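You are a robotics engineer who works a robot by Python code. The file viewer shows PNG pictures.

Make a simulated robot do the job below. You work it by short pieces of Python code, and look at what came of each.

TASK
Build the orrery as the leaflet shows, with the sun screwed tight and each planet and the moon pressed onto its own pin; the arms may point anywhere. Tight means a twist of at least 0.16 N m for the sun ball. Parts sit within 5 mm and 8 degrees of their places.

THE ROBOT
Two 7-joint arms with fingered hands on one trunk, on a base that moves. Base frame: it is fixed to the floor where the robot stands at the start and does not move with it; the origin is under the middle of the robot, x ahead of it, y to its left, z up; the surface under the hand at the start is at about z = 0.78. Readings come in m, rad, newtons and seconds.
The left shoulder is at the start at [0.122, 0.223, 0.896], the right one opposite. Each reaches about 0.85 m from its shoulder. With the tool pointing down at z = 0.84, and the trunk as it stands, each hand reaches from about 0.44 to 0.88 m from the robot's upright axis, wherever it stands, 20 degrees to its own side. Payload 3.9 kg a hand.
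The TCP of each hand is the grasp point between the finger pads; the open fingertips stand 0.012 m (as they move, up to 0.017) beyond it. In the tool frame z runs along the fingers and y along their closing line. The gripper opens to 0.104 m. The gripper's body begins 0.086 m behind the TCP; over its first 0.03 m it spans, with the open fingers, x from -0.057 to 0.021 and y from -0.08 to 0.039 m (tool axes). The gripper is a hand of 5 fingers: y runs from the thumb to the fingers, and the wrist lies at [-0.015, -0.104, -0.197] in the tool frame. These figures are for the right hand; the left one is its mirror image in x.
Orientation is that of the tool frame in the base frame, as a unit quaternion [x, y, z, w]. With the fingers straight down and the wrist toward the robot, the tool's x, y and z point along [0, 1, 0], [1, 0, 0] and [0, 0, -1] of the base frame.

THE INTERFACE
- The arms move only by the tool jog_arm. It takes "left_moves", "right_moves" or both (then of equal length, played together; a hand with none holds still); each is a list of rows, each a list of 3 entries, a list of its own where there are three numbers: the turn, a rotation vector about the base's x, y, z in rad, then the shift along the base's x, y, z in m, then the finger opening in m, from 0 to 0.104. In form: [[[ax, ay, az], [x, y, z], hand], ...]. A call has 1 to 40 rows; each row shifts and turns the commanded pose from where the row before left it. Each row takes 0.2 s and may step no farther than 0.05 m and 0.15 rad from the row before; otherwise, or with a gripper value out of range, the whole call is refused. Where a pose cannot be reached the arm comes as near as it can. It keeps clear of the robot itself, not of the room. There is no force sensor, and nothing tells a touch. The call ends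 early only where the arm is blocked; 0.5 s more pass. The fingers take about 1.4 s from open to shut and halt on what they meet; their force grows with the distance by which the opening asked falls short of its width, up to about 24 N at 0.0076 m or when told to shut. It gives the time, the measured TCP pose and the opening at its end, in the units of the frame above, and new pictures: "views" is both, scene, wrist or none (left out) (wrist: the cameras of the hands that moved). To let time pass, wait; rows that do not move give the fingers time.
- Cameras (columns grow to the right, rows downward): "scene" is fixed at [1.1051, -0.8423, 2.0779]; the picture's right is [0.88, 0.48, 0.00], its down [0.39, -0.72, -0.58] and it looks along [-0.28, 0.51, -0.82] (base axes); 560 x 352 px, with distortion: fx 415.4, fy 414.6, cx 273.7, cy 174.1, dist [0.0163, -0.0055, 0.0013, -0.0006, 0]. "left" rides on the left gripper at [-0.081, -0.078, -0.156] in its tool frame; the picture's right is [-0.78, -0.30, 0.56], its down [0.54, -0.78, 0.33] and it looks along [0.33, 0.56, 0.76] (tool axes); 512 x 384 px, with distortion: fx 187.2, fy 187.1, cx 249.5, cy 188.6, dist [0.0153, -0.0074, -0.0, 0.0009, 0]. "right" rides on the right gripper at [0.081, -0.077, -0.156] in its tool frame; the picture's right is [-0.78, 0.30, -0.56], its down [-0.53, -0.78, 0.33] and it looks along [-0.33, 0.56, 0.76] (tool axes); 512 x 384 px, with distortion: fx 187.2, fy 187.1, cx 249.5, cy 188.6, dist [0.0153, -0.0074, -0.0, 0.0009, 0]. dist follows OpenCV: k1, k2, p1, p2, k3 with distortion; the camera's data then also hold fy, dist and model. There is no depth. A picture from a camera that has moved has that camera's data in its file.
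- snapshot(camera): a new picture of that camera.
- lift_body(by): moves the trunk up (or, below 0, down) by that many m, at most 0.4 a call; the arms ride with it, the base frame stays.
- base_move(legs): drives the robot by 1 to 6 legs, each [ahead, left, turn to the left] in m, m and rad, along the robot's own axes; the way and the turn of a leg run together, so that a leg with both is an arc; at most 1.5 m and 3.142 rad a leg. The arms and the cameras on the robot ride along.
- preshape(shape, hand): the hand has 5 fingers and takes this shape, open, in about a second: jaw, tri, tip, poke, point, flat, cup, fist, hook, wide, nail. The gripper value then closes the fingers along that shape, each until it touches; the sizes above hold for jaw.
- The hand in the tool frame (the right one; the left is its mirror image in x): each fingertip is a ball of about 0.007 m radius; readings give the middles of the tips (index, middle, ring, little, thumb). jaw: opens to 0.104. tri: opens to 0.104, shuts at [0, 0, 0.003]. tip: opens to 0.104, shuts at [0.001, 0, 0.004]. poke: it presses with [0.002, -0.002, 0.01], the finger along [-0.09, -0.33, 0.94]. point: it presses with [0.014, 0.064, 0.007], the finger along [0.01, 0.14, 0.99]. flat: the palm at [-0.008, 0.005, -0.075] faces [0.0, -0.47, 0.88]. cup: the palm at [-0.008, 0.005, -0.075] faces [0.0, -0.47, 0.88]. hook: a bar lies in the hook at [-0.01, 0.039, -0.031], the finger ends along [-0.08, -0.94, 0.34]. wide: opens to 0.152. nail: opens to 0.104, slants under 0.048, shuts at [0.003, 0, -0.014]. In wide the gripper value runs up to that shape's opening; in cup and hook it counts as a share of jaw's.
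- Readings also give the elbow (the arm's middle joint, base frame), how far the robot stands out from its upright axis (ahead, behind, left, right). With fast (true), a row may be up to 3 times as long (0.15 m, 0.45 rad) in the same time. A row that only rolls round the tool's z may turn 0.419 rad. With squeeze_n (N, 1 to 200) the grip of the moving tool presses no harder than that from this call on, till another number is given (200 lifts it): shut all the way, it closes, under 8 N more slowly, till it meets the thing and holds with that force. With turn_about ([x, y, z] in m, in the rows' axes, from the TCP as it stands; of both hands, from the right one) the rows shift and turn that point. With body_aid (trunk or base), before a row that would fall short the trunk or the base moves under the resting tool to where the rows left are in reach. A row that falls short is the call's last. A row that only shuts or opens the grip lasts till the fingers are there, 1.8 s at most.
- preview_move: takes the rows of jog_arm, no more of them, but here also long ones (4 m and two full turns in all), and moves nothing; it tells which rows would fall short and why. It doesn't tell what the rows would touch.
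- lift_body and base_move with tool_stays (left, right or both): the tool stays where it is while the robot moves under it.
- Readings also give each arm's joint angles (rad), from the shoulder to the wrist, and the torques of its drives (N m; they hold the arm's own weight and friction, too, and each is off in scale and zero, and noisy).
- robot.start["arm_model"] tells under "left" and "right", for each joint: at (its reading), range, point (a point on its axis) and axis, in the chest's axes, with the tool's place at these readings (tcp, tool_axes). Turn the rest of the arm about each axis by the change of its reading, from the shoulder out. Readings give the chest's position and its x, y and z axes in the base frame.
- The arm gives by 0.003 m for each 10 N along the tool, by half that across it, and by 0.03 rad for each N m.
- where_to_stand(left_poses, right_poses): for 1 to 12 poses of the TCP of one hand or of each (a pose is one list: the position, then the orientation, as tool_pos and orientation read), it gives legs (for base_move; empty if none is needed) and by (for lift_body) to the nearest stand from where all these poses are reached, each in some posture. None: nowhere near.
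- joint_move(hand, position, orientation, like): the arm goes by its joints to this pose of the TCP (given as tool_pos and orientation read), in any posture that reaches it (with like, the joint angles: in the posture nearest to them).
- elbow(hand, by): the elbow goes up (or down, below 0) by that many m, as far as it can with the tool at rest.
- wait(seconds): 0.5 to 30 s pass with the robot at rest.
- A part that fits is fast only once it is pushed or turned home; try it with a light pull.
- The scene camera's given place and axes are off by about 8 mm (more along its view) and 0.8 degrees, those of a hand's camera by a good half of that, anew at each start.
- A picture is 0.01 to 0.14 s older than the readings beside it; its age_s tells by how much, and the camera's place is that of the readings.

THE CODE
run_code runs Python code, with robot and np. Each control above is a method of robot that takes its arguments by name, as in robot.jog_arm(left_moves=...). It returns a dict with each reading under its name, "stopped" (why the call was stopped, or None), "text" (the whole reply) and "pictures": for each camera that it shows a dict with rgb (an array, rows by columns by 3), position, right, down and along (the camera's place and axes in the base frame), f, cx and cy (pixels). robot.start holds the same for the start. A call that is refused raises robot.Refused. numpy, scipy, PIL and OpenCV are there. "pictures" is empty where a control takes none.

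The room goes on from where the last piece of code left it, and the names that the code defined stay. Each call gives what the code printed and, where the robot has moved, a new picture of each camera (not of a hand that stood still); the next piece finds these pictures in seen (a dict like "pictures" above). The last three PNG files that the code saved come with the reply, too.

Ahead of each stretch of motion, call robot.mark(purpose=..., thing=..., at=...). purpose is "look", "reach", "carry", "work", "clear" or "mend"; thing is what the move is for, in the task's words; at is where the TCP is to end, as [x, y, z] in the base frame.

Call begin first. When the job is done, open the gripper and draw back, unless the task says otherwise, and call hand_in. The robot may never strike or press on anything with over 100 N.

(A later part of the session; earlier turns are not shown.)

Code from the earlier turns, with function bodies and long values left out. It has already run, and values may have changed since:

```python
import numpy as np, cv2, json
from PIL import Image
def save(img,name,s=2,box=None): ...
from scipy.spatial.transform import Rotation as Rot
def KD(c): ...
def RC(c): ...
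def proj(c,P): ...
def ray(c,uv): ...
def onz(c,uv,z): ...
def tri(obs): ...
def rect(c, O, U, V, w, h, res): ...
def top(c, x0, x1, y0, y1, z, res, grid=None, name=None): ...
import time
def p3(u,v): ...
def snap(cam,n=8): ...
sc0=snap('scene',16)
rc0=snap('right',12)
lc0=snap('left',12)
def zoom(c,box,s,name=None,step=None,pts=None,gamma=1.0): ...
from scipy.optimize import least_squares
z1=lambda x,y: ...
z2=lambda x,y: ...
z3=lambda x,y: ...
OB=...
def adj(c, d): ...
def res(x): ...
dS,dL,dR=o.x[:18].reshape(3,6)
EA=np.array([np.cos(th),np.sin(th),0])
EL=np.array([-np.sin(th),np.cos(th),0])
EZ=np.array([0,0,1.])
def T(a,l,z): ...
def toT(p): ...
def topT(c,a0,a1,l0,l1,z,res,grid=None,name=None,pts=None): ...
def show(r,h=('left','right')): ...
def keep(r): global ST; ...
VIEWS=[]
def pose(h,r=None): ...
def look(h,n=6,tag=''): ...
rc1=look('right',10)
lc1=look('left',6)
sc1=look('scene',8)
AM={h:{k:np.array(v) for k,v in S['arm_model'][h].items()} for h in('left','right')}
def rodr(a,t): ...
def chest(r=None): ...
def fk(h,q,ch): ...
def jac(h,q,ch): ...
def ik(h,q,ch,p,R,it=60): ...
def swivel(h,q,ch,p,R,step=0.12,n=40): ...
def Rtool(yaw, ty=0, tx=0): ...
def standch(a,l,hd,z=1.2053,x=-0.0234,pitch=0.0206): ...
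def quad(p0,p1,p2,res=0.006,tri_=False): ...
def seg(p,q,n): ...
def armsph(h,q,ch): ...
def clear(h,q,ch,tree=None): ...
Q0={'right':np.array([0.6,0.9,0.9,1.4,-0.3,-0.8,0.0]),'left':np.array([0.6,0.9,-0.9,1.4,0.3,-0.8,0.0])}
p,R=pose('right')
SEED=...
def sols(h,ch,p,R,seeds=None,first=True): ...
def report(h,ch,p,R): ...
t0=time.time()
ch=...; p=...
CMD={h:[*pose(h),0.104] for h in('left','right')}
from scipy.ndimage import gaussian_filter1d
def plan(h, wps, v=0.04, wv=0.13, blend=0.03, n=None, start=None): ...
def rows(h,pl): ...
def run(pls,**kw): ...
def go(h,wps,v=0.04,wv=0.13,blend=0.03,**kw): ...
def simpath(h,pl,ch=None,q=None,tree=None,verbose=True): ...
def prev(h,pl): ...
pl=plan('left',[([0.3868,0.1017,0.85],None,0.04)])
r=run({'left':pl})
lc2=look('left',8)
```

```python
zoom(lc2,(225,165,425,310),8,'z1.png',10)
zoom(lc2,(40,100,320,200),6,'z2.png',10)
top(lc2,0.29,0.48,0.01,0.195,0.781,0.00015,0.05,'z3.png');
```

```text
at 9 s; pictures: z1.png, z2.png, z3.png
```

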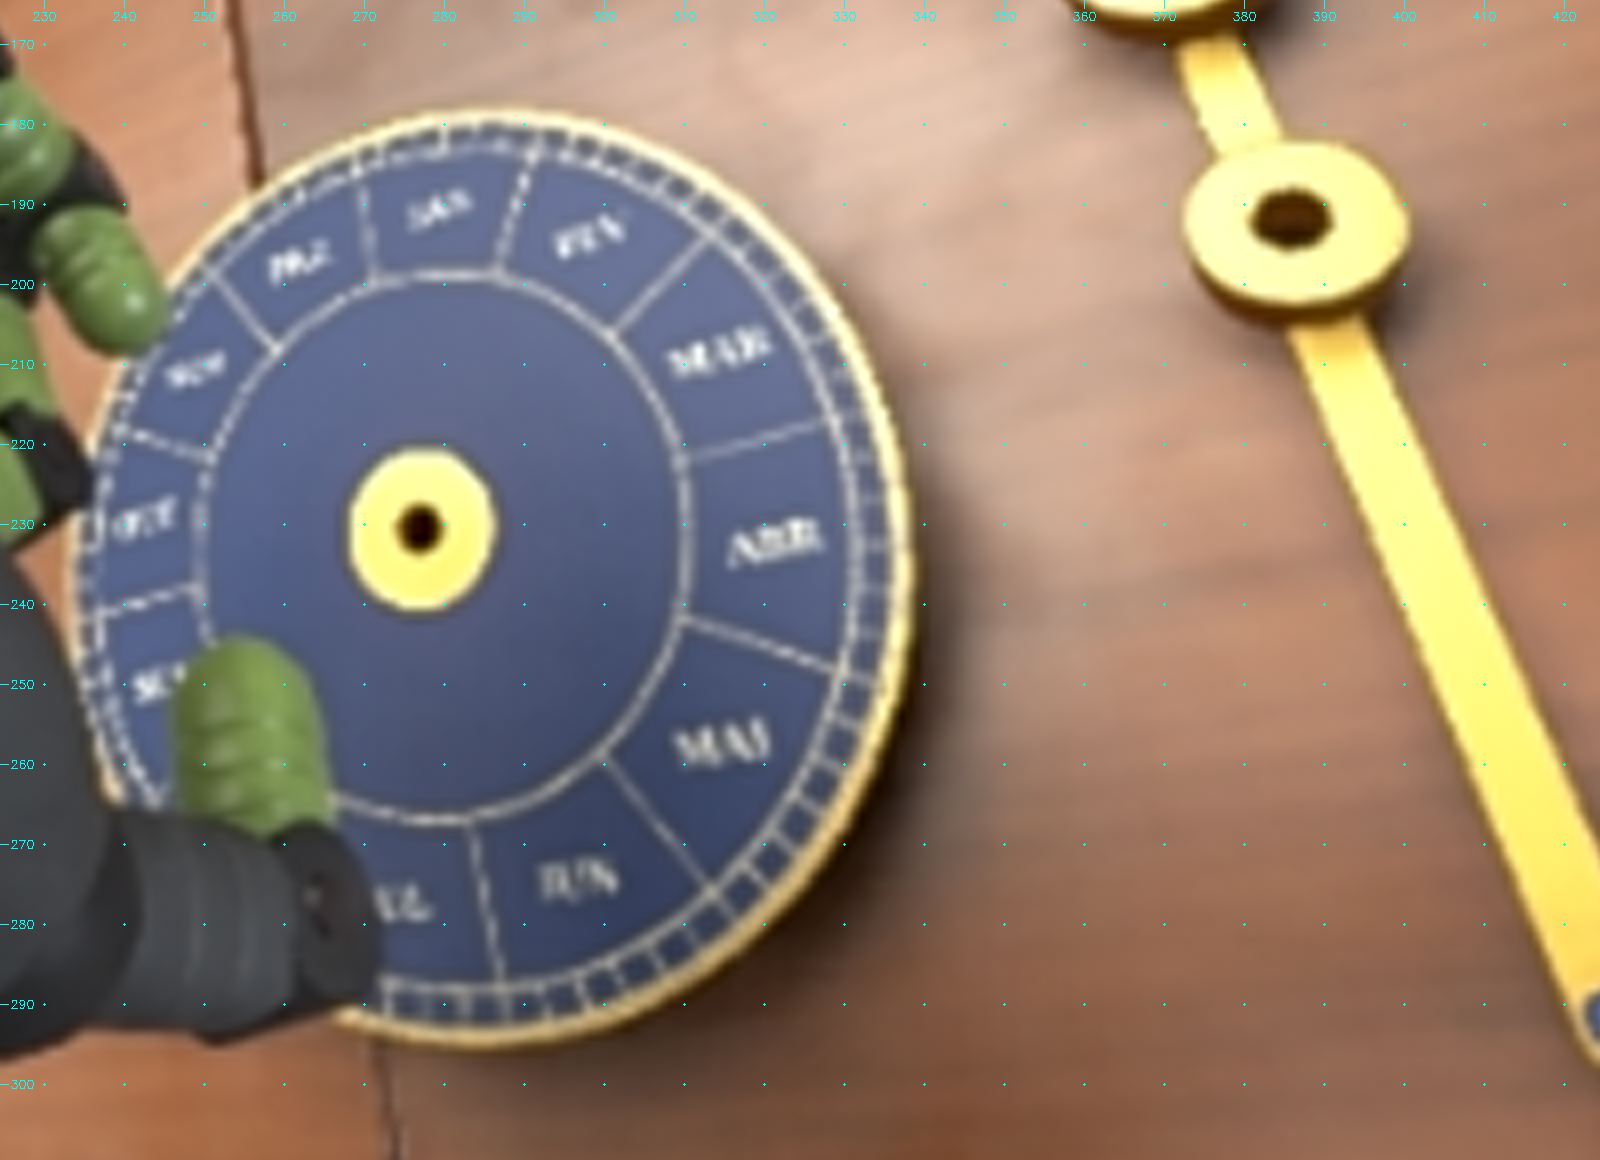

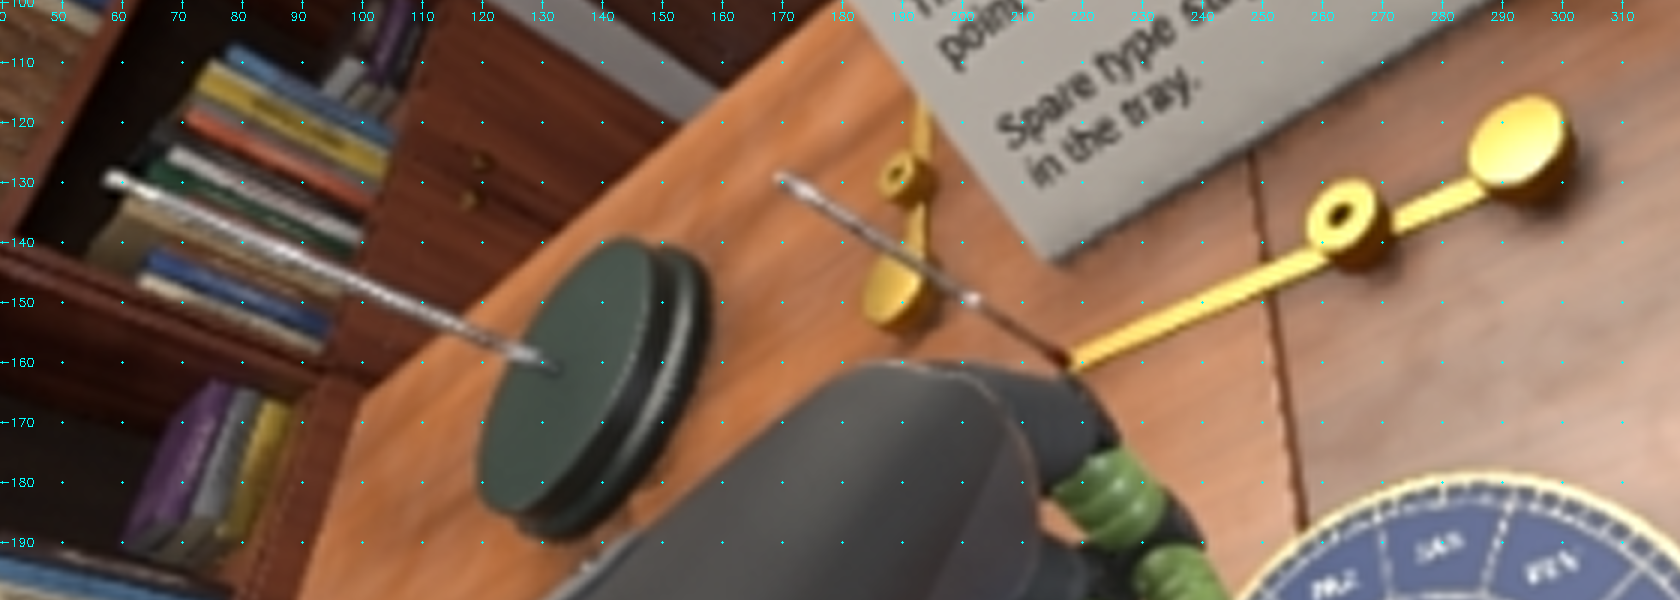

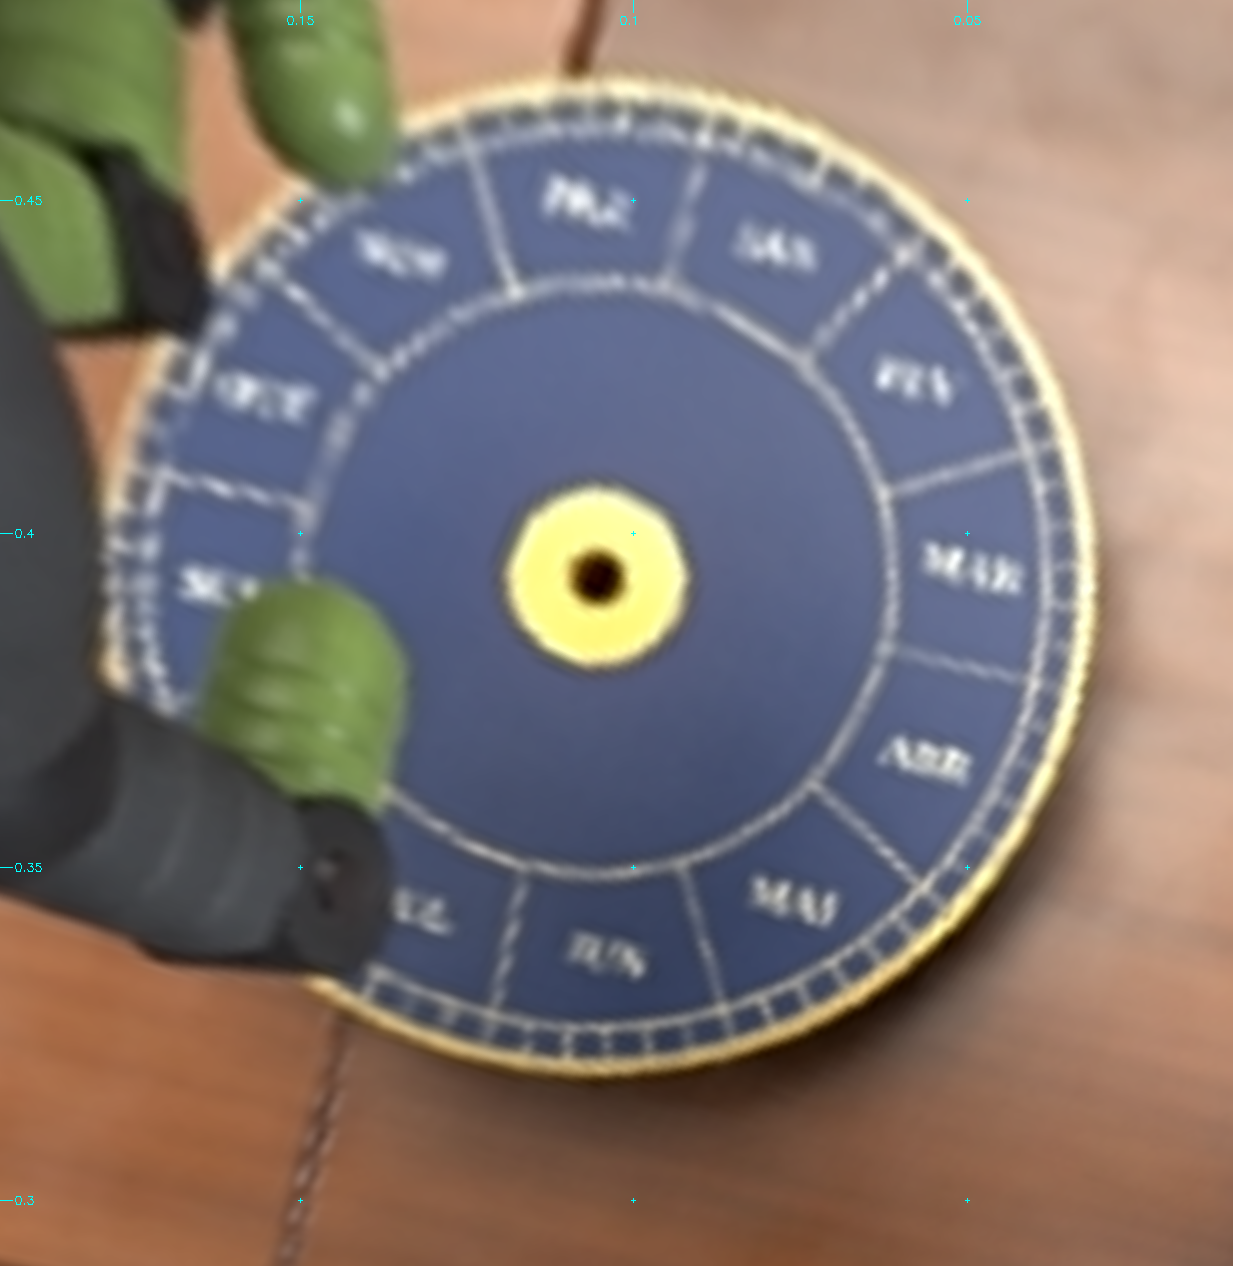

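```python
from scipy.sparse import lil_matrix
from scipy.ndimage import map_coordinates
MN={'right':(np.array([0.081,-0.077,-0.156]),np.array([[-0.776,0.2966,-0.5565],[-0.5346,-0.7773,0.3315],[-0.3343,0.5548,0.7619]])),
    'left':(np.array([-0.081,-0.078,-0.156]),np.array([[-0.776,-0.2976,0.556],[0.5356,-0.7766,0.3318],[0.333,0.5553,0.762]]))}
for h in MN:
    u,s,vt=np.linalg.svd(MN[h][1]); MN[h]=(MN[h][0],u@vt)
DM={'left':dL.copy(),'right':dR.copy(),'scene':dS.copy()}
def cal(c):
    return adj(c,DM[c['cam']]+c.get('dv',np.zeros(6)))
HM={}
poly=np.array([(0,248),(62,245),(140,190),(178,155),(215,158),(250,170),(252,215),(272,245),(292,290),(290,310),(245,305),(190,285),(172,315),(146,345),(134,384),(0,384)])
m=np.zeros((384,512),np.uint8); cv2.fillPoly(m,[poly.astype(np.int32)],1); HM['left']=m
m=np.zeros((384,512),np.uint8); cv2.fillPoly(m,[np.r_[np.c_[499-poly[1:-1,0],poly[1:-1,1]],[[365,384],[512,384],[512,235]]].astype(np.int32)],1); HM['right']=m
HM['scene']=np.zeros((352,560),np.uint8)
def gray(c):
    if 'g' not in c: c['g']=(c['rgb'].astype(np.float32)@np.array([.3,.5,.2],np.float32))
    return c['g']
ZT=0.772
nS=np.cross(EL,T(0.152,0,0.263)); nS/=np.linalg.norm(nS); nS*=np.sign(nS[2])
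PLANES={'proof':(T(0.572,0.3,ZT),nS,lambda t:(t[1]>-0.12)&(t[1]<0.30)&(t[2]>0.782)&(t[2]<1.03)),
        'leaf':(T(0.321,0.0,ZT),nS,lambda t:(t[1]>-0.45)&(t[1]<-0.04)&(t[2]>0.782)&(t[2]<1.03)),
        'dial':(T(0.352,0.189,0.783),EZ,lambda t:np.hypot(t[0]-0.352,t[1]-0.189)<0.062)}
LM=[]
def addlm(c,planes,nmax=150,mind=9,q=0.02):
    cc=cal(c); pts=cv2.goodFeaturesToTrack(cv2.GaussianBlur(gray(c),(0,0),0.8),1500,q,mind,mask=(1-cv2.dilate(HM[c['cam']],np.ones((15,15),np.uint8))),blockSize=7).reshape(-1,2)
    n0=len(LM)
    for uv in pts:
        if not(9<uv[0]<c['rgb'].shape[1]-9 and 9<uv[1]<c['rgb'].shape[0]-9): continue
        d=ray(cc,uv); best=None
        for nm in planes:
            O,n,f=PLANES[nm]; t=(O-cc['position'])@n/(d@n); X=cc['position']+t*d
            if t>0 and f(toT(X)) and (best is None or t<best[0]): best=(t,nm,X,n)
        if best and len(LM)-n0<nmax: LM.append(dict(X=best[2],n=best[3],pl=best[1],ref=c['id'],obs={c['id']:np.array(uv,float)},on=True))
    return len(LM)-n0
def match(c,L,sr=5,hw=7,thr=0.85):
    cc=cal(c); cr=cal(VIEWS[L['ref']]); uv=proj(cc,L['X']); H,Wd=c['rgb'].shape[:2]
    if not(hw+sr+1<uv[0]<Wd-hw-sr-2 and hw+sr+1<uv[1]<H-hw-sr-2): return None
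    if HM[c['cam']][int(uv[1]),int(uv[0])]: return None
    n=L['n']; v=cc['position']-L['X']
    if v@n/np.linalg.norm(v)<0.25: return None
    e1=np.cross(n,[1,0.3,0.1]); e1/=np.linalg.norm(e1); e2=np.cross(n,e1); E=np.array([e1,e2])*0.002
    A=(proj(cc,L['X']+E)-proj(cc,L['X']-E)).T/2; B=(proj(cr,L['X']+E)-proj(cr,L['X']-E)).T/2
    M=B@np.linalg.inv(A); sv=np.linalg.svd(M)[1]
    if sv[0]>3.5 or sv[1]<0.3: return None
    k=hw/max(1,sv[0]*0.75); hh=int(max(5,round(k)))
    g=np.arange(-hh,hh+.1,0.5); G=np.stack(np.meshgrid(g,g),-1); u0=L['obs'][L['ref']]
    Gr=(G@M.T+u0).astype(np.float32); ir=gray(VIEWS[L['ref']]); it=gray(c)
    Tm=cv2.remap(ir,Gr[...,0],Gr[...,1],cv2.INTER_CUBIC)
    g2=np.arange(-hh-sr,hh+sr+.1,0.5); G2=(np.stack(np.meshgrid(g2,g2),-1)+uv).astype(np.float32)
    I=cv2.remap(it,G2[...,0],G2[...,1],cv2.INTER_CUBIC); sm=np.sqrt(sv[0]*sv[1])
    if sm>1.15: Tm=cv2.GaussianBlur(Tm,(0,0),1.5*np.sqrt(1-1/sm**2))
    if sm<0.87: I=cv2.GaussianBlur(I,(0,0),1.5*np.sqrt(1/sm**2-1))
    Rm=cv2.matchTemplate(I,Tm,cv2.TM_CCOEFF_NORMED); j,i=np.unravel_index(Rm.argmax(),Rm.shape)
    if Rm[j,i]<thr or i in(0,Rm.shape[1]-1) or j in(0,Rm.shape[0]-1): return None
    Z=Rm[j-1:j+2,i-1:i+2].astype(float); gx=np.array([Z[1,2]-Z[1,0],Z[2,1]-Z[0,1]])/2
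    xy=(Z[2,2]+Z[0,0]-Z[0,2]-Z[2,0])/4; Hh=np.array([[Z[1,2]+Z[1,0]-2*Z[1,1],xy],[xy,Z[2,1]+Z[0,1]-2*Z[1,1]]])
    ev=np.linalg.eigvalsh(-Hh)
    if ev[0]<0.003: return None
    d=-np.linalg.solve(Hh,gx)
    if np.abs(d).max()>1: return None
    return uv+(np.array([i,j])+d)*0.5-sr
def track(c,sr=5,thr=0.85):
    k=0
    for L in LM:
        if not L['on'] or L['ref']==c['id']: continue
        m=match(c,L,sr,thr=thr)
        if m is not None: L['obs'][c['id']]=m; k+=1
        else: L['obs'].pop(c['id'],None)
    return k
print(addlm(lc1,['proof','dial'],120),addlm(rc0,['leaf','proof'],120),addlm(lc2,['proof','dial'],80))
for c in (lc0,rc0,rc1,lc1,lc2): print(c['id'],track(c,7))
def ba(ids,sp=0.0009,sr=0.002,extra=None,fixmount=False,verbose=True):
    Ls=[L for L in LM if sum(i in ids for i in L['obs'])>=2]; nv=len(ids); cams=['left','right']
    ob={i:([k for k,L in enumerate(Ls) if i in L['obs']],np.array([L['obs'][i] for L in Ls if i in L['obs']])) for i in ids}
    x0=np.r_[DM['left'],DM['right'],np.concatenate([VIEWS[i].get('dv',np.zeros(6)) for i in ids]),np.concatenate([L['X'] for L in Ls])]
    o0=12+6*nv; pri=np.array([.003,.003,.004,.005,.005,.005]*2)
    def f(x):
        r=[(x[:12]-(x0[:12] if fixmount else 0))/(pri*(0.01 if fixmount else 1)),x[12:o0]/np.tile([sp]*3+[sr]*3,nv)]; X=x[o0:].reshape(-1,3)
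        for j,i in enumerate(ids):
            c=VIEWS[i]; k=cams.index(c['cam'])
            if len(ob[i][0]):
                e=(proj(adj(c,x[6*k:6*k+6]+x[12+6*j:18+6*j]),X[ob[i][0]])-ob[i][1])/0.2
                n=np.linalg.norm(e,axis=1)[:,None]+1e-9; r.append((e*np.sqrt(4*np.log1p(n*n/4))/n).ravel())
        r.append((x[o0:]-x0[o0:])/0.2)
        if extra: r.append(extra(x[:6],x[6:12]))
        return np.concatenate(r)
    m=len(f(x0)); Sp=lil_matrix((m,len(x0)),dtype=int); Sp[np.arange(o0),np.arange(o0)]=1; row=o0
    for j,i in enumerate(ids):
        k=cams.index(VIEWS[i]['cam'])
        for q in ob[i][0]:
            Sp[row:row+2,6*k:6*k+6]=1; Sp[row:row+2,12+6*j:18+6*j]=1; Sp[row:row+2,o0+3*q:o0+3*q+3]=1; row+=2
    nn=len(x0)-o0; Sp[row+np.arange(nn),o0+np.arange(nn)]=1; Sp[row+nn:,:12]=1
    from scipy.optimize._numdiff import approx_derivative,group_columns
    import scipy.sparse as sps, scipy.sparse.linalg as spl
    Sp=Sp.tocsr(); gr=group_columns(Sp); x=x0.copy(); lam=1e-4; r=f(x)
    for it in range(25):
        J=approx_derivative(f,x,method='2-point',abs_step=1e-7,sparsity=(Sp,gr)); Hs=(J.T@J).tocsc(); g=J.T@r
        while True:
            dx=-spl.spsolve(Hs+lam*sps.diags(Hs.diagonal()*1e-3),g); r2=f(x+dx)
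            if r2@r2<=r@r or lam>1e6: break
            lam*=10
        imp=r@r-r2@r2
        if imp>0: x=x+dx; r=r2; lam/=5
        if imp<0.02: break
    DM['left'],DM['right']=x[:6].copy(),x[6:12].copy()
    for j,i in enumerate(ids): VIEWS[i]['dv']=x[12+6*j:18+6*j].copy()
    for k,L in enumerate(Ls): L['X']=x[o0+3*k:o0+3*k+3].copy()
    if verbose:
        print('mount L',np.round(DM['left']*1000,1),'R',np.round(DM['right']*1000,1),'it',it)
        for i in ids:
            if len(ob[i][0]):
                e=np.linalg.norm(proj(cal(VIEWS[i]),np.array([Ls[k]['X'] for k in ob[i][0]]))-ob[i][1],axis=1)
                print(i,VIEWS[i]['cam'],len(e),'med %.2f'%np.median(e),np.round(VIEWS[i]['dv']*1000,1))
IDS=[c['id'] for c in (lc0,rc0,rc1,lc1,lc2)]
ba(IDS)
for c in (lc0,rc0,rc1,lc1,lc2): print(c['id'],track(c,3))
ba(IDS)
for nm in PLANES:
    X=np.array([L['X'] for L in LM if L['pl']==nm and len(L['obs'])>=2]); O,n,f=PLANES[nm]; print(nm,len(X),np.percentile((X-O)@n,[10,25,50,75,90]))
```

```text
120 120 69
0 212
1 64
2 256
3 91
5 44
mount L [ 0.  -2.   0.2 -1.6 -2.6 -4.8] R [-1.8  0.9 -0.5  1.1 -0.6 10.5] it 12
0 left 212 med 0.03 [-1.4  0.2  0.5 -0.6  0.6  0.5]
1 right 175 med 0.03 [ 0.   0.4 -0.2  0.3 -0.3  1.4]
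2 right 256 med 0.06 [-0.2 -0.3  0.2 -0.2  0.2  0.3]
3 left 211 med 0.03 [ 0.7 -0.4  0.   0.1 -2.   0.1]
5 left 113 med 0.04 [ 0.7 -0.  -0.5  0.3  0.9 -1.3]
0 213
1 67
2 256
3 92
5 44
mount L [-0.2 -1.9 -0.2 -1.5 -2.6 -4.8] R [-1.6  0.9 -0.8  1.  -0.7 10.6] it 2
0 left 213 med 0.03 [-1.4  0.2  0.5 -0.6  0.6  0.5]
1 right 178 med 0.03 [ 0.   0.3 -0.2  0.2 -0.4  1.3]
2 right 256 med 0.05 [-0.2 -0.3  0.2 -0.1  0.3  0.4]
3 left 212 med 0.03 [ 0.7 -0.3  0.   0.1 -2.   0.1]
5 left 113 med 0.04 [ 0.7 -0.1 -0.6  0.2  0.9 -1.4]
proof 185 [0.0056 0.0059 0.0062 0.0066 0.0068]
leaf 78 [0.0012 0.0021 0.0039 0.0046 0.0052]
dial 37 [0.0131 0.0134 0.0136 0.0137 0.0138]
at 9 s; pictures: none, as the robot has not moved
```

```python
def chan(c,ch):
    f=c['rgb'].astype(np.float32)
    if isinstance(ch,str): return gray(c)
    return f@np.array(ch,np.float32)
def edges(c,P,N,ch='g',sign=0,sr=3,minG=4,mask=None):
    # P: 3D points on the model outline, N: outward 3D directions. gives sub-pixel edge points
    cc=cal(c); uv=proj(cc,P); tg=np.gradient(uv,axis=0); nn=np.c_[tg[:,1],-tg[:,0]]; nn/=np.linalg.norm(nn,axis=1)[:,None]+1e-9
    o=proj(cc,P+N*0.001)-uv; nn*=np.sign((nn*o).sum(1))[:,None]
    s=np.arange(-sr,sr+.01,0.1); G=(uv[:,None]+s[None,:,None]*nn[:,None]).astype(np.float32)
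    I=cv2.remap(chan(c,ch),G[...,0],G[...,1],cv2.INTER_CUBIC); g=gaussian_filter1d(I,4,axis=1,order=1,mode='nearest')*10
    g=np.abs(g) if sign==0 else g*sign
    k=g.argmax(1); ok=(g.max(1)>minG)&(k>2)&(k<len(s)-3)&(uv[:,0]>3)&(uv[:,1]>3)&(uv[:,0]<c['rgb'].shape[1]-3)&(uv[:,1]<c['rgb'].shape[0]-3)
    E=uv+s[k][:,None]*nn
    if mask is not None: ok&=mask(E)
    return E,nn,ok
def basis(n):
    n=np.array(n,float)/np.linalg.norm(n); e1=EA-n*(EA@n); e1/=np.linalg.norm(e1); return e1,np.cross(n,e1),n
def circ(C,r,n=EZ,ang=None):
    ang=np.radians(np.arange(0,360,5)) if ang is None else ang
    e1,e2,n=basis(n); N=np.cos(ang)[:,None]*e1+np.sin(ang)[:,None]*e2; return C+r*N,N
def fitcirc(cs_,C,r,n=EZ,ch='g',sign=0,sr=3,free='xyzr',ang=None,mask=None,it=3,minG=4,verbose=False):
    x=np.r_[C,r,0,0].astype(float); idx=[i for i,k in enumerate('xyzrab') if k in free]
    nf=lambda x:np.array(n)+x[4]*EA+x[5]*EL
    for t in range(it):
        D=[]
        for j,c in enumerate(cs_):
            a=ang[j] if isinstance(ang,list) else ang
            P,N=circ(x[:3],x[3],nf(x),a); D.append((cal(c),a)+edges(c,P,N,ch,sign,sr if t==0 else min(sr,1.6),minG,mask[j] if isinstance(mask,list) else mask))
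        def f(y):
            z=x.copy(); z[idx]=y
            return np.concatenate([(((proj(cc,circ(z[:3],z[3],nf(z),a)[0])-E)*nn).sum(1))[ok] for cc,a,E,nn,ok in D])
        o=least_squares(f,x[idx],loss='cauchy',f_scale=0.5 if t==0 else 0.2,x_scale=0.001); x[idx]=o.x
    if verbose: print('circ',toT(x[:3]),'r %.4f'%x[3],'tilt',x[4:],'n',[int(d[4].sum()) for d in D],'med %.2f'%np.median(np.abs(o.fun)))
    return x[:3],x[3],nf(x)/np.linalg.norm(nf(x))
YB=(0.5,0.5,-1.0)
V3=[lc1,lc2,rc1]
def T3(obs): 
    p,e=tri([(cal(c),uv) for c,uv in obs]); return p,e
p,e=T3([(lc0,p3(1099,963)),(lc2,(277,230.4))]); print('dial',toT(p),e)
hubD=fitcirc([lc1,lc2],p,0.0125,ch=YB,sign=-1,verbose=True)
fitcirc([lc1,lc2],p,0.0036,ch='g',sign=1,verbose=True)
fitcirc([lc1,lc2],p,0.068,ch=YB,sign=1,verbose=True)
fitcirc([lc1,lc2],p,0.070,ch='g',sign=-1,verbose=True)
for nm,a,b,r_ in (('Dhub',p3(1359,929),(385.9,191.8),0.011),('Dcw',p3(1314,830),p3(1112,466),0.014),('Ehub',p3(1015,692),(262.9,135.3),0.011),('Ecw',p3(1096,684),(292.5,123.3),0.014)):
    p,e=T3([(lc0,a),(lc2,b)]); print(nm,toT(p),e); fitcirc([lc1,lc2],p,r_,ch=(0,1,0),sign=-1,verbose=True)
print('foot',[toT(x) if i==0 else x for i,x in enumerate(T3([(lc0,p3(1423,613)),(lc2,p3(1280,169))]))])
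print('proofBL',[toT(x) if i==0 else x for i,x in enumerate(T3([(lc0,(285.3,220.3)),(lc2,(214.5,143.5))]))])
print('seam',[toT(x) if i==0 else x for i,x in enumerate(T3([(lc0,(317.5,211.3)),(lc2,(248.1,124.8))]))])
```

```text
dial [0.3555 0.1863 0.7966] [array([-0.02,  0.02]), array([ 0.02, -0.02])]
circ [0.3554 0.1865 0.7966] r 0.0123 tilt [0. 0.] n [72, 72] med 0.11
circ [0.3553 0.1865 0.7963] r 0.0038 tilt [0. 0.] n [72, 72] med 0.10
circ [0.3551 0.1866 0.7963] r 0.0674 tilt [0. 0.] n [72, 64] med 0.10
circ [0.3556 0.1867 0.7963] r 0.0701 tilt [0. 0.] n [72, 65] med 0.10
Dhub [0.3674 0.0654 0.7911] [array([-0.38,  0.03]), array([ 0.51, -0.18])]
circ [0.3669 0.0661 0.7918] r 0.0107 tilt [0. 0.] n [72, 70] med 0.11
Dcw [0.4126 0.0633 0.7899] [array([-0.27,  0.03]), array([ 0.34, -0.16])]
circ [0.4121 0.0642 0.7909] r 0.0136 tilt [0. 0.] n [72, 72] med 0.11
Ehub [0.5158 0.1848 0.7909] [array([-0.07,  0.04]), array([ 0.08, -0.07])]
circ [0.5148 0.1848 0.7916] r 0.0108 tilt [0. 0.] n [68, 72] med 0.10
Ecw [0.51   0.1344 0.7891] [array([-0.,  0.]), array([ 0., -0.])]
circ [0.5098 0.1348 0.7903] r 0.0124 tilt [0. 0.] n [70, 72] med 0.10
foot [array([ 0.5122, -0.0286,  0.7815]), [array([-0.26,  0.03]), array([ 0.33, -0.18])]]
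proofBL [array([0.5718, 0.302 , 0.7808]), [array([ 0.09, -0.08]), array([-0.11,  0.11])]]
seam [array([0.573 , 0.2177, 0.7767]), [array([ 0.01, -0.01]), array([-0.01,  0.01])]]
at 9 s; pictures: none, as the robot has not moved
```

```python
ZT=0.780
# refit the scene camera to the calibrated hand views
def ony(c,uv,y):
    d=ray(c,uv); o=np.array(c['position']); return o+d*(y-o[1])/d[1]
PS=[]
for n,(uvs,X) in {'dial':(OB['dial']['s'],T(0.3554,0.1865,0.7965)),'Dhub':(OB['Dhub']['s'],T(0.3669,0.0661,0.7918)),'Dcw':(OB['Dcw']['s'],T(0.4121,0.0642,0.7905)),'Ehub':(OB['Ehub']['s'],T(0.5148,0.1848,0.7916)),'Ecw':(OB['Ecw']['s'],T(0.5098,0.1348,0.7903))}.items(): PS.append((uvs,X))
z4=lambda x,y:((x+.5)/5-.5,150+(y+.5)/5-.5)
ex={'saturn':[(rc0,z3(932,594)),(rc1,z4(978,325))],'merc':[(rc0,z3(985,656)),(rc1,z4(1026,377))],'mars':[(rc0,z3(1038,704)),(rc1,z4(1075,414))],'Apin':[(rc0,z3(1208,401)),(rc1,z4(1207,162))],
 'LTL':[(rc0,z3(286,45)),(rc1,z4(488,201))],'PfootFR':[(rc0,z3(905,410)),(rc1,z4(971,148))],'Chub':[(lc0,p3(770,598)),(lc2,(189,128.6))]}
for n,o in ex.items():
    p,e=T3(o); print(n,toT(p),e); PS.append((OB[n]['s'],p))
f=lambda d:np.r_[np.concatenate([(proj(adj(sc0,d),X)-uv)/0.4 for uv,X in PS]),d/np.array([.006,.006,.01,.01,.01,.01])]
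o=least_squares(f,dS,loss='soft_l1',x_scale=0.01); DM['scene']=o.x; print(o.x,np.round(o.fun[:-6]*0.4,1))
S1=cal(sc1)
print('post base',[toT(x) if i==0 else x for i,x in enumerate(T3([(sc0,(351.9,98.4)),(lc2,(132,160.7))]))])
print('post top',[toT(x) if i==0 else x for i,x in enumerate(T3([(sc0,(358,67.8)),(lc2,(57,129.2))]))])
print('E pin top',[toT(x) if i==0 else x for i,x in enumerate(T3([(lc0,(271.2,230.2)),(lc2,(168.8,128.7))]))])
print('chest corner',ony(S1,(157,40),0.15),'waist L',ony(S1,(150,62),0.12),'waist R',ony(S1,(100,92),-0.12),'knee R',ony(S1,(80,127),-0.13))
for z in(0.2,0.3): print('base corner',onz(cal(lc2),(364,354),z),onz(cal(rc1),z4(340,995),z))
zoom(lc2,(340,330,512,384),8,'z1.png',10,gamma=0.6)
zoom(rc1,(0,290,130,384),8,'z2.png',10,gamma=0.6);
```

```text
saturn [ 0.6517 -0.2061  0.8045] [array([0.05, 0.07]), array([-0.03, -0.05])]
merc [ 0.6474 -0.2557  0.8028] [array([0.04, 0.08]), array([-0.03, -0.05])]
mars [ 0.6514 -0.3016  0.8006] [array([-0.12, -0.32]), array([0.07, 0.23])]
Apin [ 0.7892 -0.2367  0.941 ] [array([-0.17, -0.26]), array([0.12, 0.17])]
LTL [ 0.4717 -0.0299  1.0411] [array([0.09, 0.02]), array([-0.03,  0.  ])]
PfootFR [ 0.7613 -0.1142  0.7836] [array([0., 0.]), array([-0., -0.])]
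Chub [0.6548 0.3752 0.7906] [array([-0.02,  0.02]), array([ 0.03, -0.03])]
[-0.0001  0.0002  0.0292 -0.0057  0.0001 -0.0023] [-0.2 -0.1 -0.1 -0.1 -0.2 -0.2  0.  -0.  -0.1  0.2  0.9  1.4 -0.4 -0.5  0.5  1.  -0.2 -0.9  0.1  0.4 -0.2 -0.4  0.4  0.2]
post base [array([0.6578, 0.601 , 0.8102]), [array([-0.04,  0.29]), array([-0.46,  0.1 ])]]
post top [array([0.6559, 0.6006, 0.9736]), [array([0.01, 0.23]), array([-0.51,  0.06])]]
E pin top [array([0.5252, 0.2948, 0.8895]), [array([-0.08,  0.09]), array([ 0.12, -0.11])]]
chest corner [0.0389 0.15   1.0177] waist L [-0.0036  0.12    0.9137] waist R [-0.0496 -0.12    0.9256] knee R [-0.3119 -0.13    0.5902]
base corner [0.1314 0.2121 0.2   ] [ 0.0455 -0.2543  0.2   ]
base corner [0.1536 0.1882 0.3   ] [ 0.07   -0.2528  0.3   ]
at 9 s; pictures: z1.png, z2.png
```

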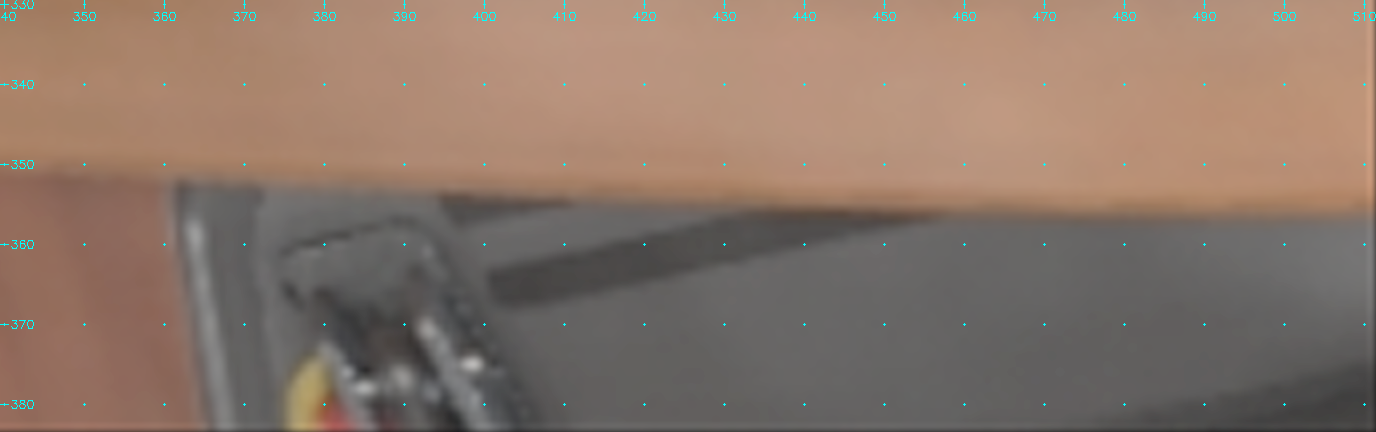

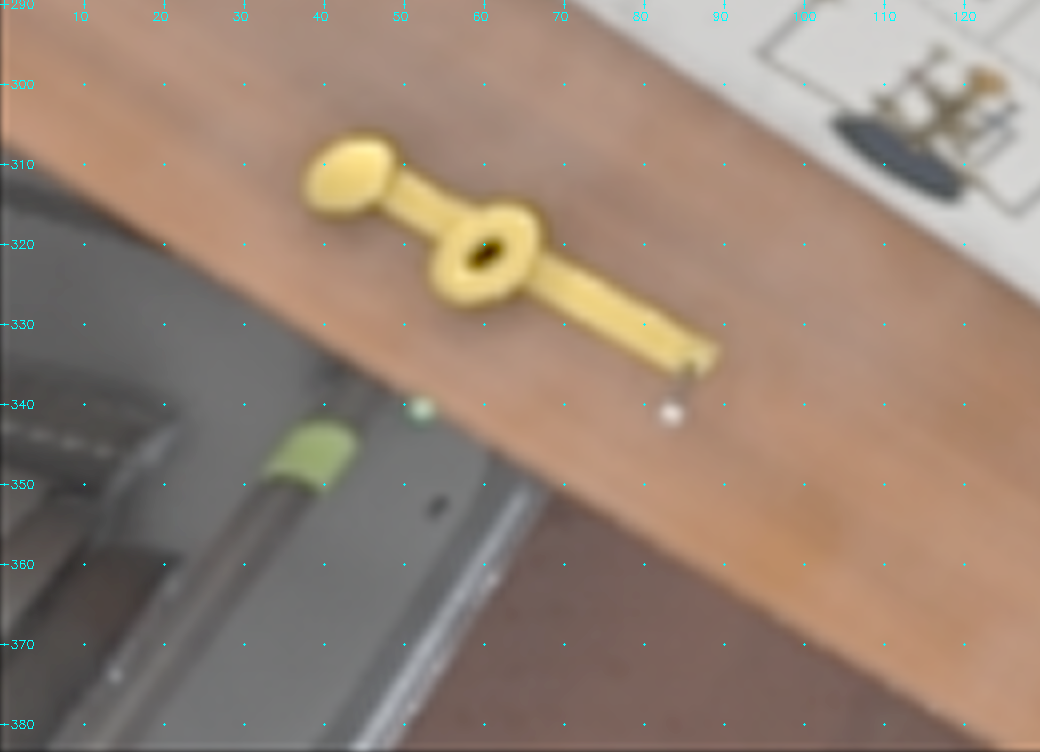

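```python
r=keep(robot.preshape(shape='wide',hand='left')); print(np.array(r['left_fingertips']),r['left_width'],r['left_tool_pos'],r['left_orientation'])
CMD['left'][2]=0.152
lc3=look('left',8); print(track(lc3,5)); IDS.append(lc3['id']); ba(IDS)
def tipsW(c): return c['tp']+c['tips']@c['tR'].T
def tcpcam(c):
    # TCP pose that goes with the calibrated camera pose
    c2=adj(c,c.get('dv',np.zeros(6))); Rt=RC(c2).T@MN[c['cam']][1]; return c2['position']-Rt@MN[c['cam']][0],Rt
for c in (lc0,lc1,lc2,lc3): 
    p,R=tcpcam(c); print(p,c['tp'],Rot.from_matrix(R@Rtool(13.5).T).as_rotvec())
print(CMD['left'][0])
p,R=tcpcam(lc3)
zoom(lc3,(150,120,400,340),6,'z1.png',10,pts=proj(cal(lc3),p+lc3['tips']@R.T));
```

```text
[[-0.0043  0.0798 -0.0132]
 [ 0.0105  0.0804 -0.0127]
 [ 0.0289  0.0781 -0.012 ]
 [ 0.0461  0.0703 -0.0301]
 [ 0.0012 -0.0833 -0.0137]] 0.1491 [0.3866, 0.1022, 0.8533] [0.707, 0.707, 0.001, -0.001]
113
mount L [-0.2 -2.1 -0.3 -1.  -3.2 -4.6] R [-1.8  1.  -0.8  1.4 -0.6 11.5] it 21
0 left 213 med 0.03 [-1.5  0.2  0.7 -0.6  0.6  0.9]
1 right 178 med 0.03 [-0.   0.3 -0.2  0.3 -0.4  1.4]
2 right 256 med 0.05 [-0.1 -0.2  0.2 -0.1  0.3  0.4]
3 left 212 med 0.03 [ 0.6 -0.3  0.2  0.  -2.   0.4]
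5 left 113 med 0.03 [ 0.6  0.  -0.2  0.2  0.5 -0.9]
6 left 113 med 0.03 [ 0.3 -0.1 -0.7  0.3  0.5 -1.1]
[0.5221 0.1049 1.0799] [0.5225 0.1054 1.08  ] [0.0019 0.0008 0.0028]
[0.5218 0.1054 1.0791] [0.5205 0.1064 1.0806] [0.0031 0.0022 0.0028]
[0.3873 0.1012 0.853 ] [0.3866 0.1022 0.8534] [0.0023 0.0018 0.0027]
[0.3872 0.1012 0.8534] [0.3866 0.1022 0.8533] [0.0024 0.0021 0.0024]
[0.3868 0.1017 0.85  ]
at 9 s; pictures: scene, left, z1.png
```

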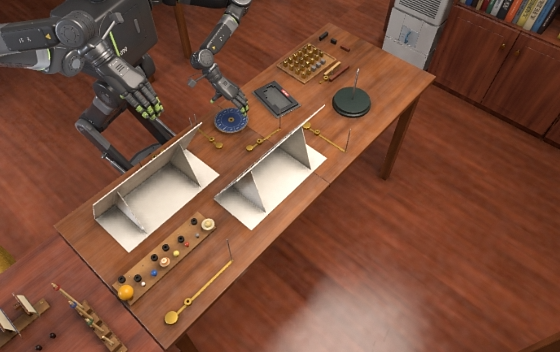

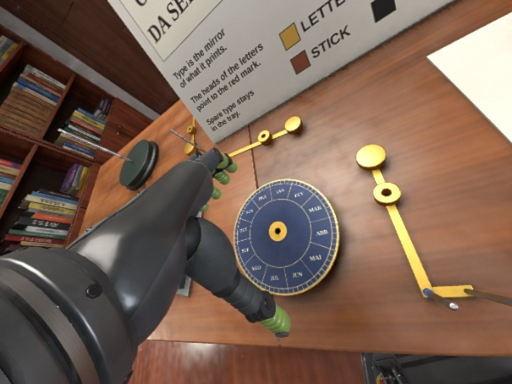

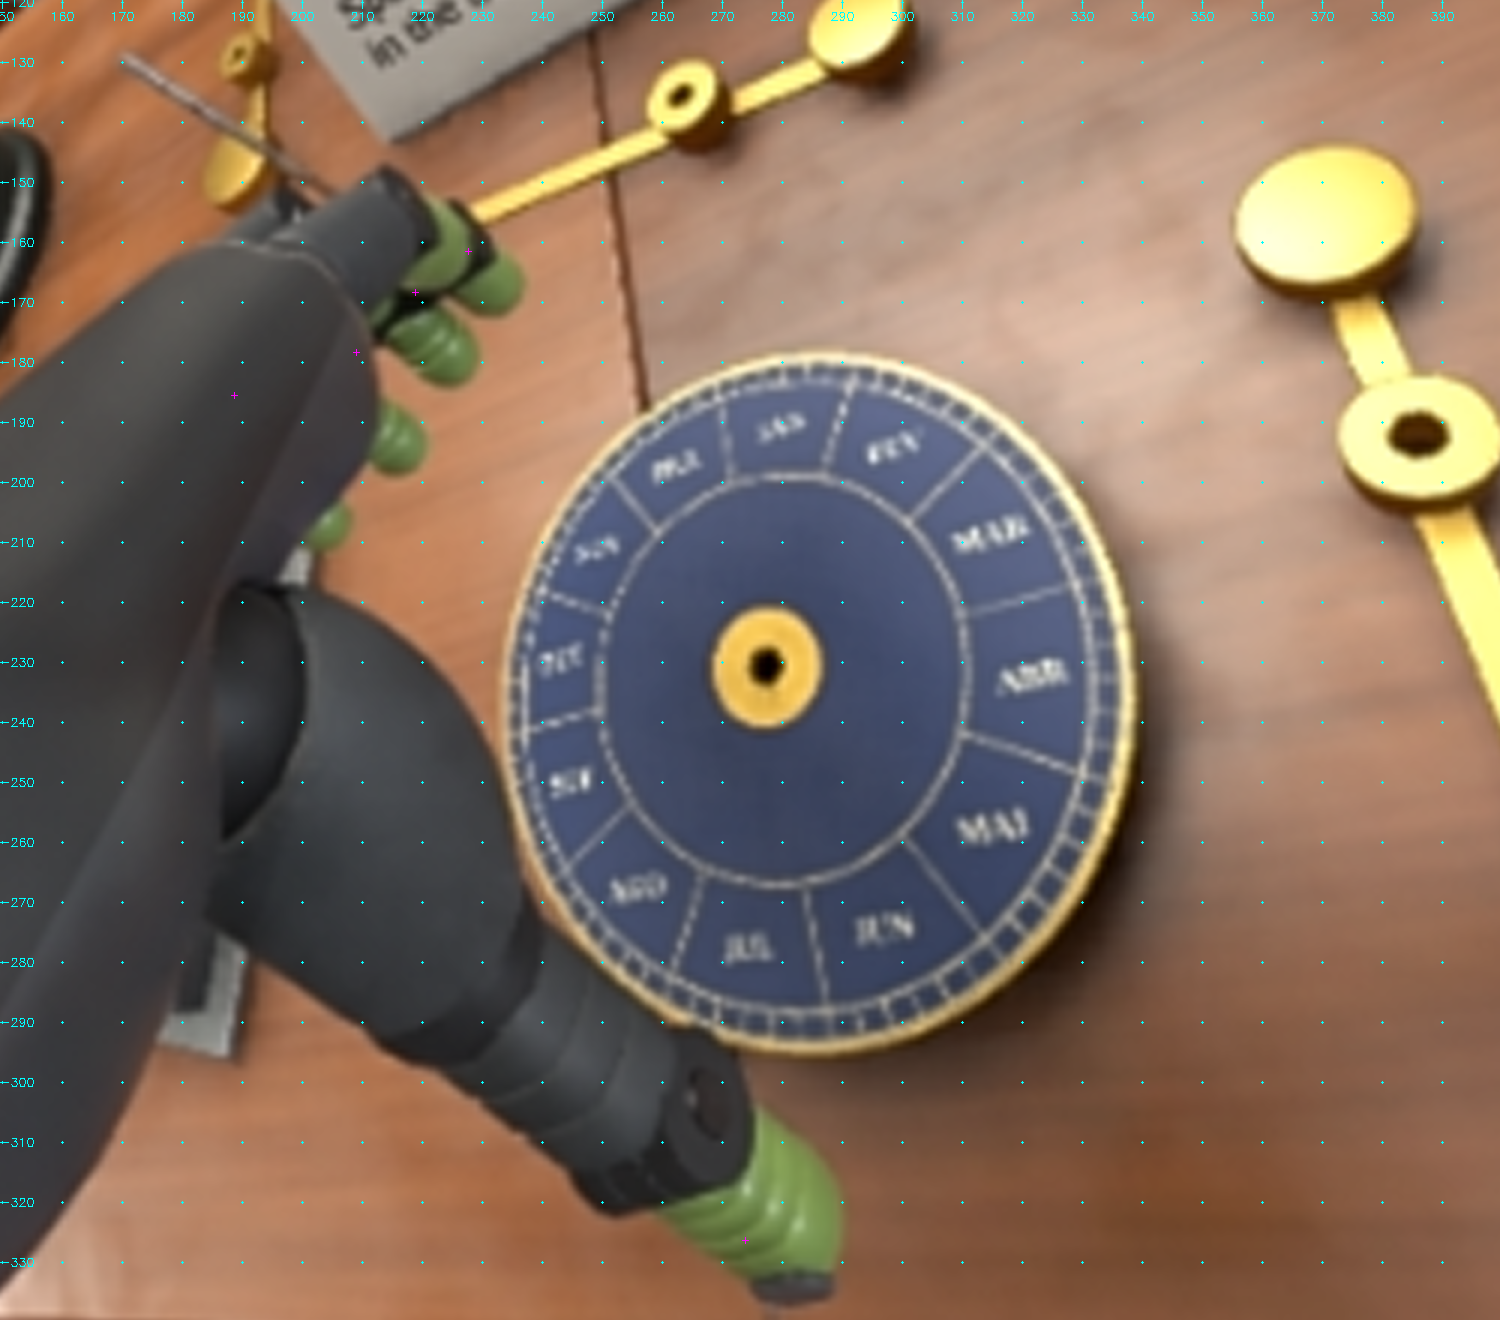

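```python
def freshtips(h):
    r=robot.preview_move(**{h+'_moves':[[[0,0,0],[0,0,0],float(CMD[h][2])]]})
    return np.array(r[h+' fingertips at the last pose, as now bent (base frame)'])
tp=freshtips('left'); print(tp); p,R=tcpcam(lc3); print((tp-p)@R)
lc3b=snap('left',4); print(np.abs(lc3b['rgbf']-lc3['rgbf']).mean())
a=zoom(lc3,(190,140,310,340),6,None,10,pts=proj(cal(lc3),tp))
p,R=tcpcam(lc2); b=zoom(lc2,(190,140,310,340),6,None,10,pts=proj(cal(lc2),p+lc2['tips']@R.T))
p,R=tcpcam(lc1); c=zoom(lc1,(190,140,310,340),6,None,10,pts=proj(cal(lc1),p+lc1['tips']@R.T))
Image.fromarray(np.hstack([a,b,c])).save('z1.png')
```

```text
[[0.466 0.097 0.865]
 [0.467 0.113 0.864]
 [0.464 0.131 0.865]
 [0.457 0.148 0.882]
 [0.303 0.103 0.866]]
[[-0.0044  0.0787 -0.0117]
 [ 0.0116  0.0798 -0.0107]
 [ 0.0296  0.0768 -0.0116]
 [ 0.0467  0.0698 -0.0286]
 [ 0.002  -0.0842 -0.0124]]
5.4045434
at 9 s; pictures: scene
```

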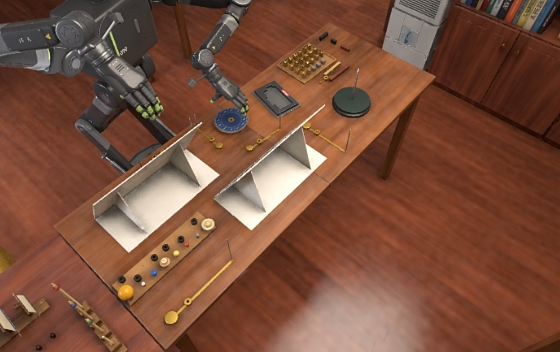

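View /workdir/runs/start0/z1.png

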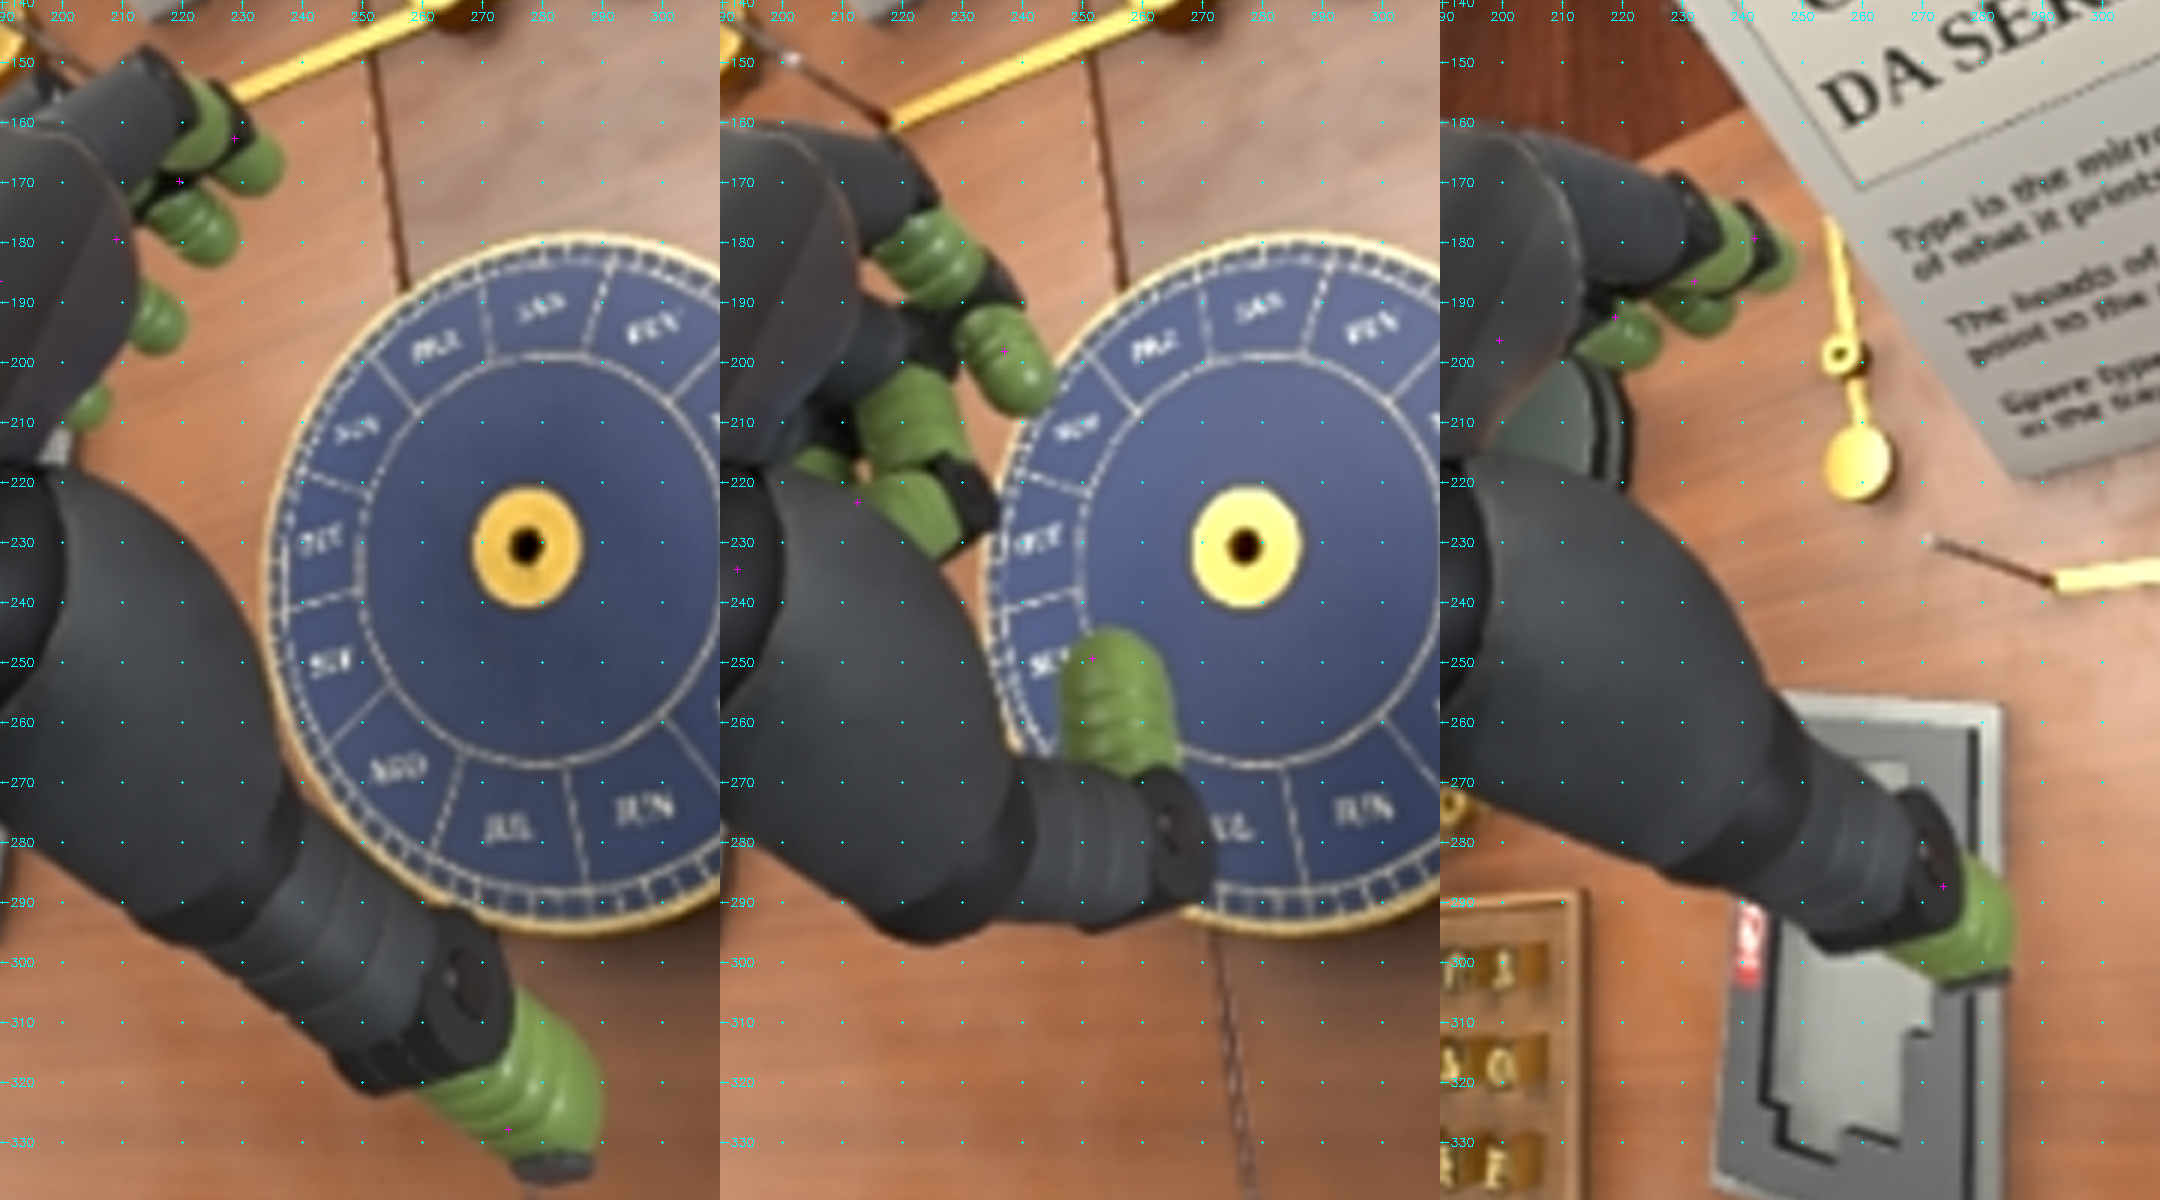

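```python
lc3c=snap('left',6); print(np.abs(lc3c['rgbf']-lc3b['rgbf']).mean())
zoom(lc3c,(150,120,400,340),6,'z2.png',10,pts=proj(cal(lc3),tp));
```

```text
3.4380035
at 9 s; pictures: z2.png
```

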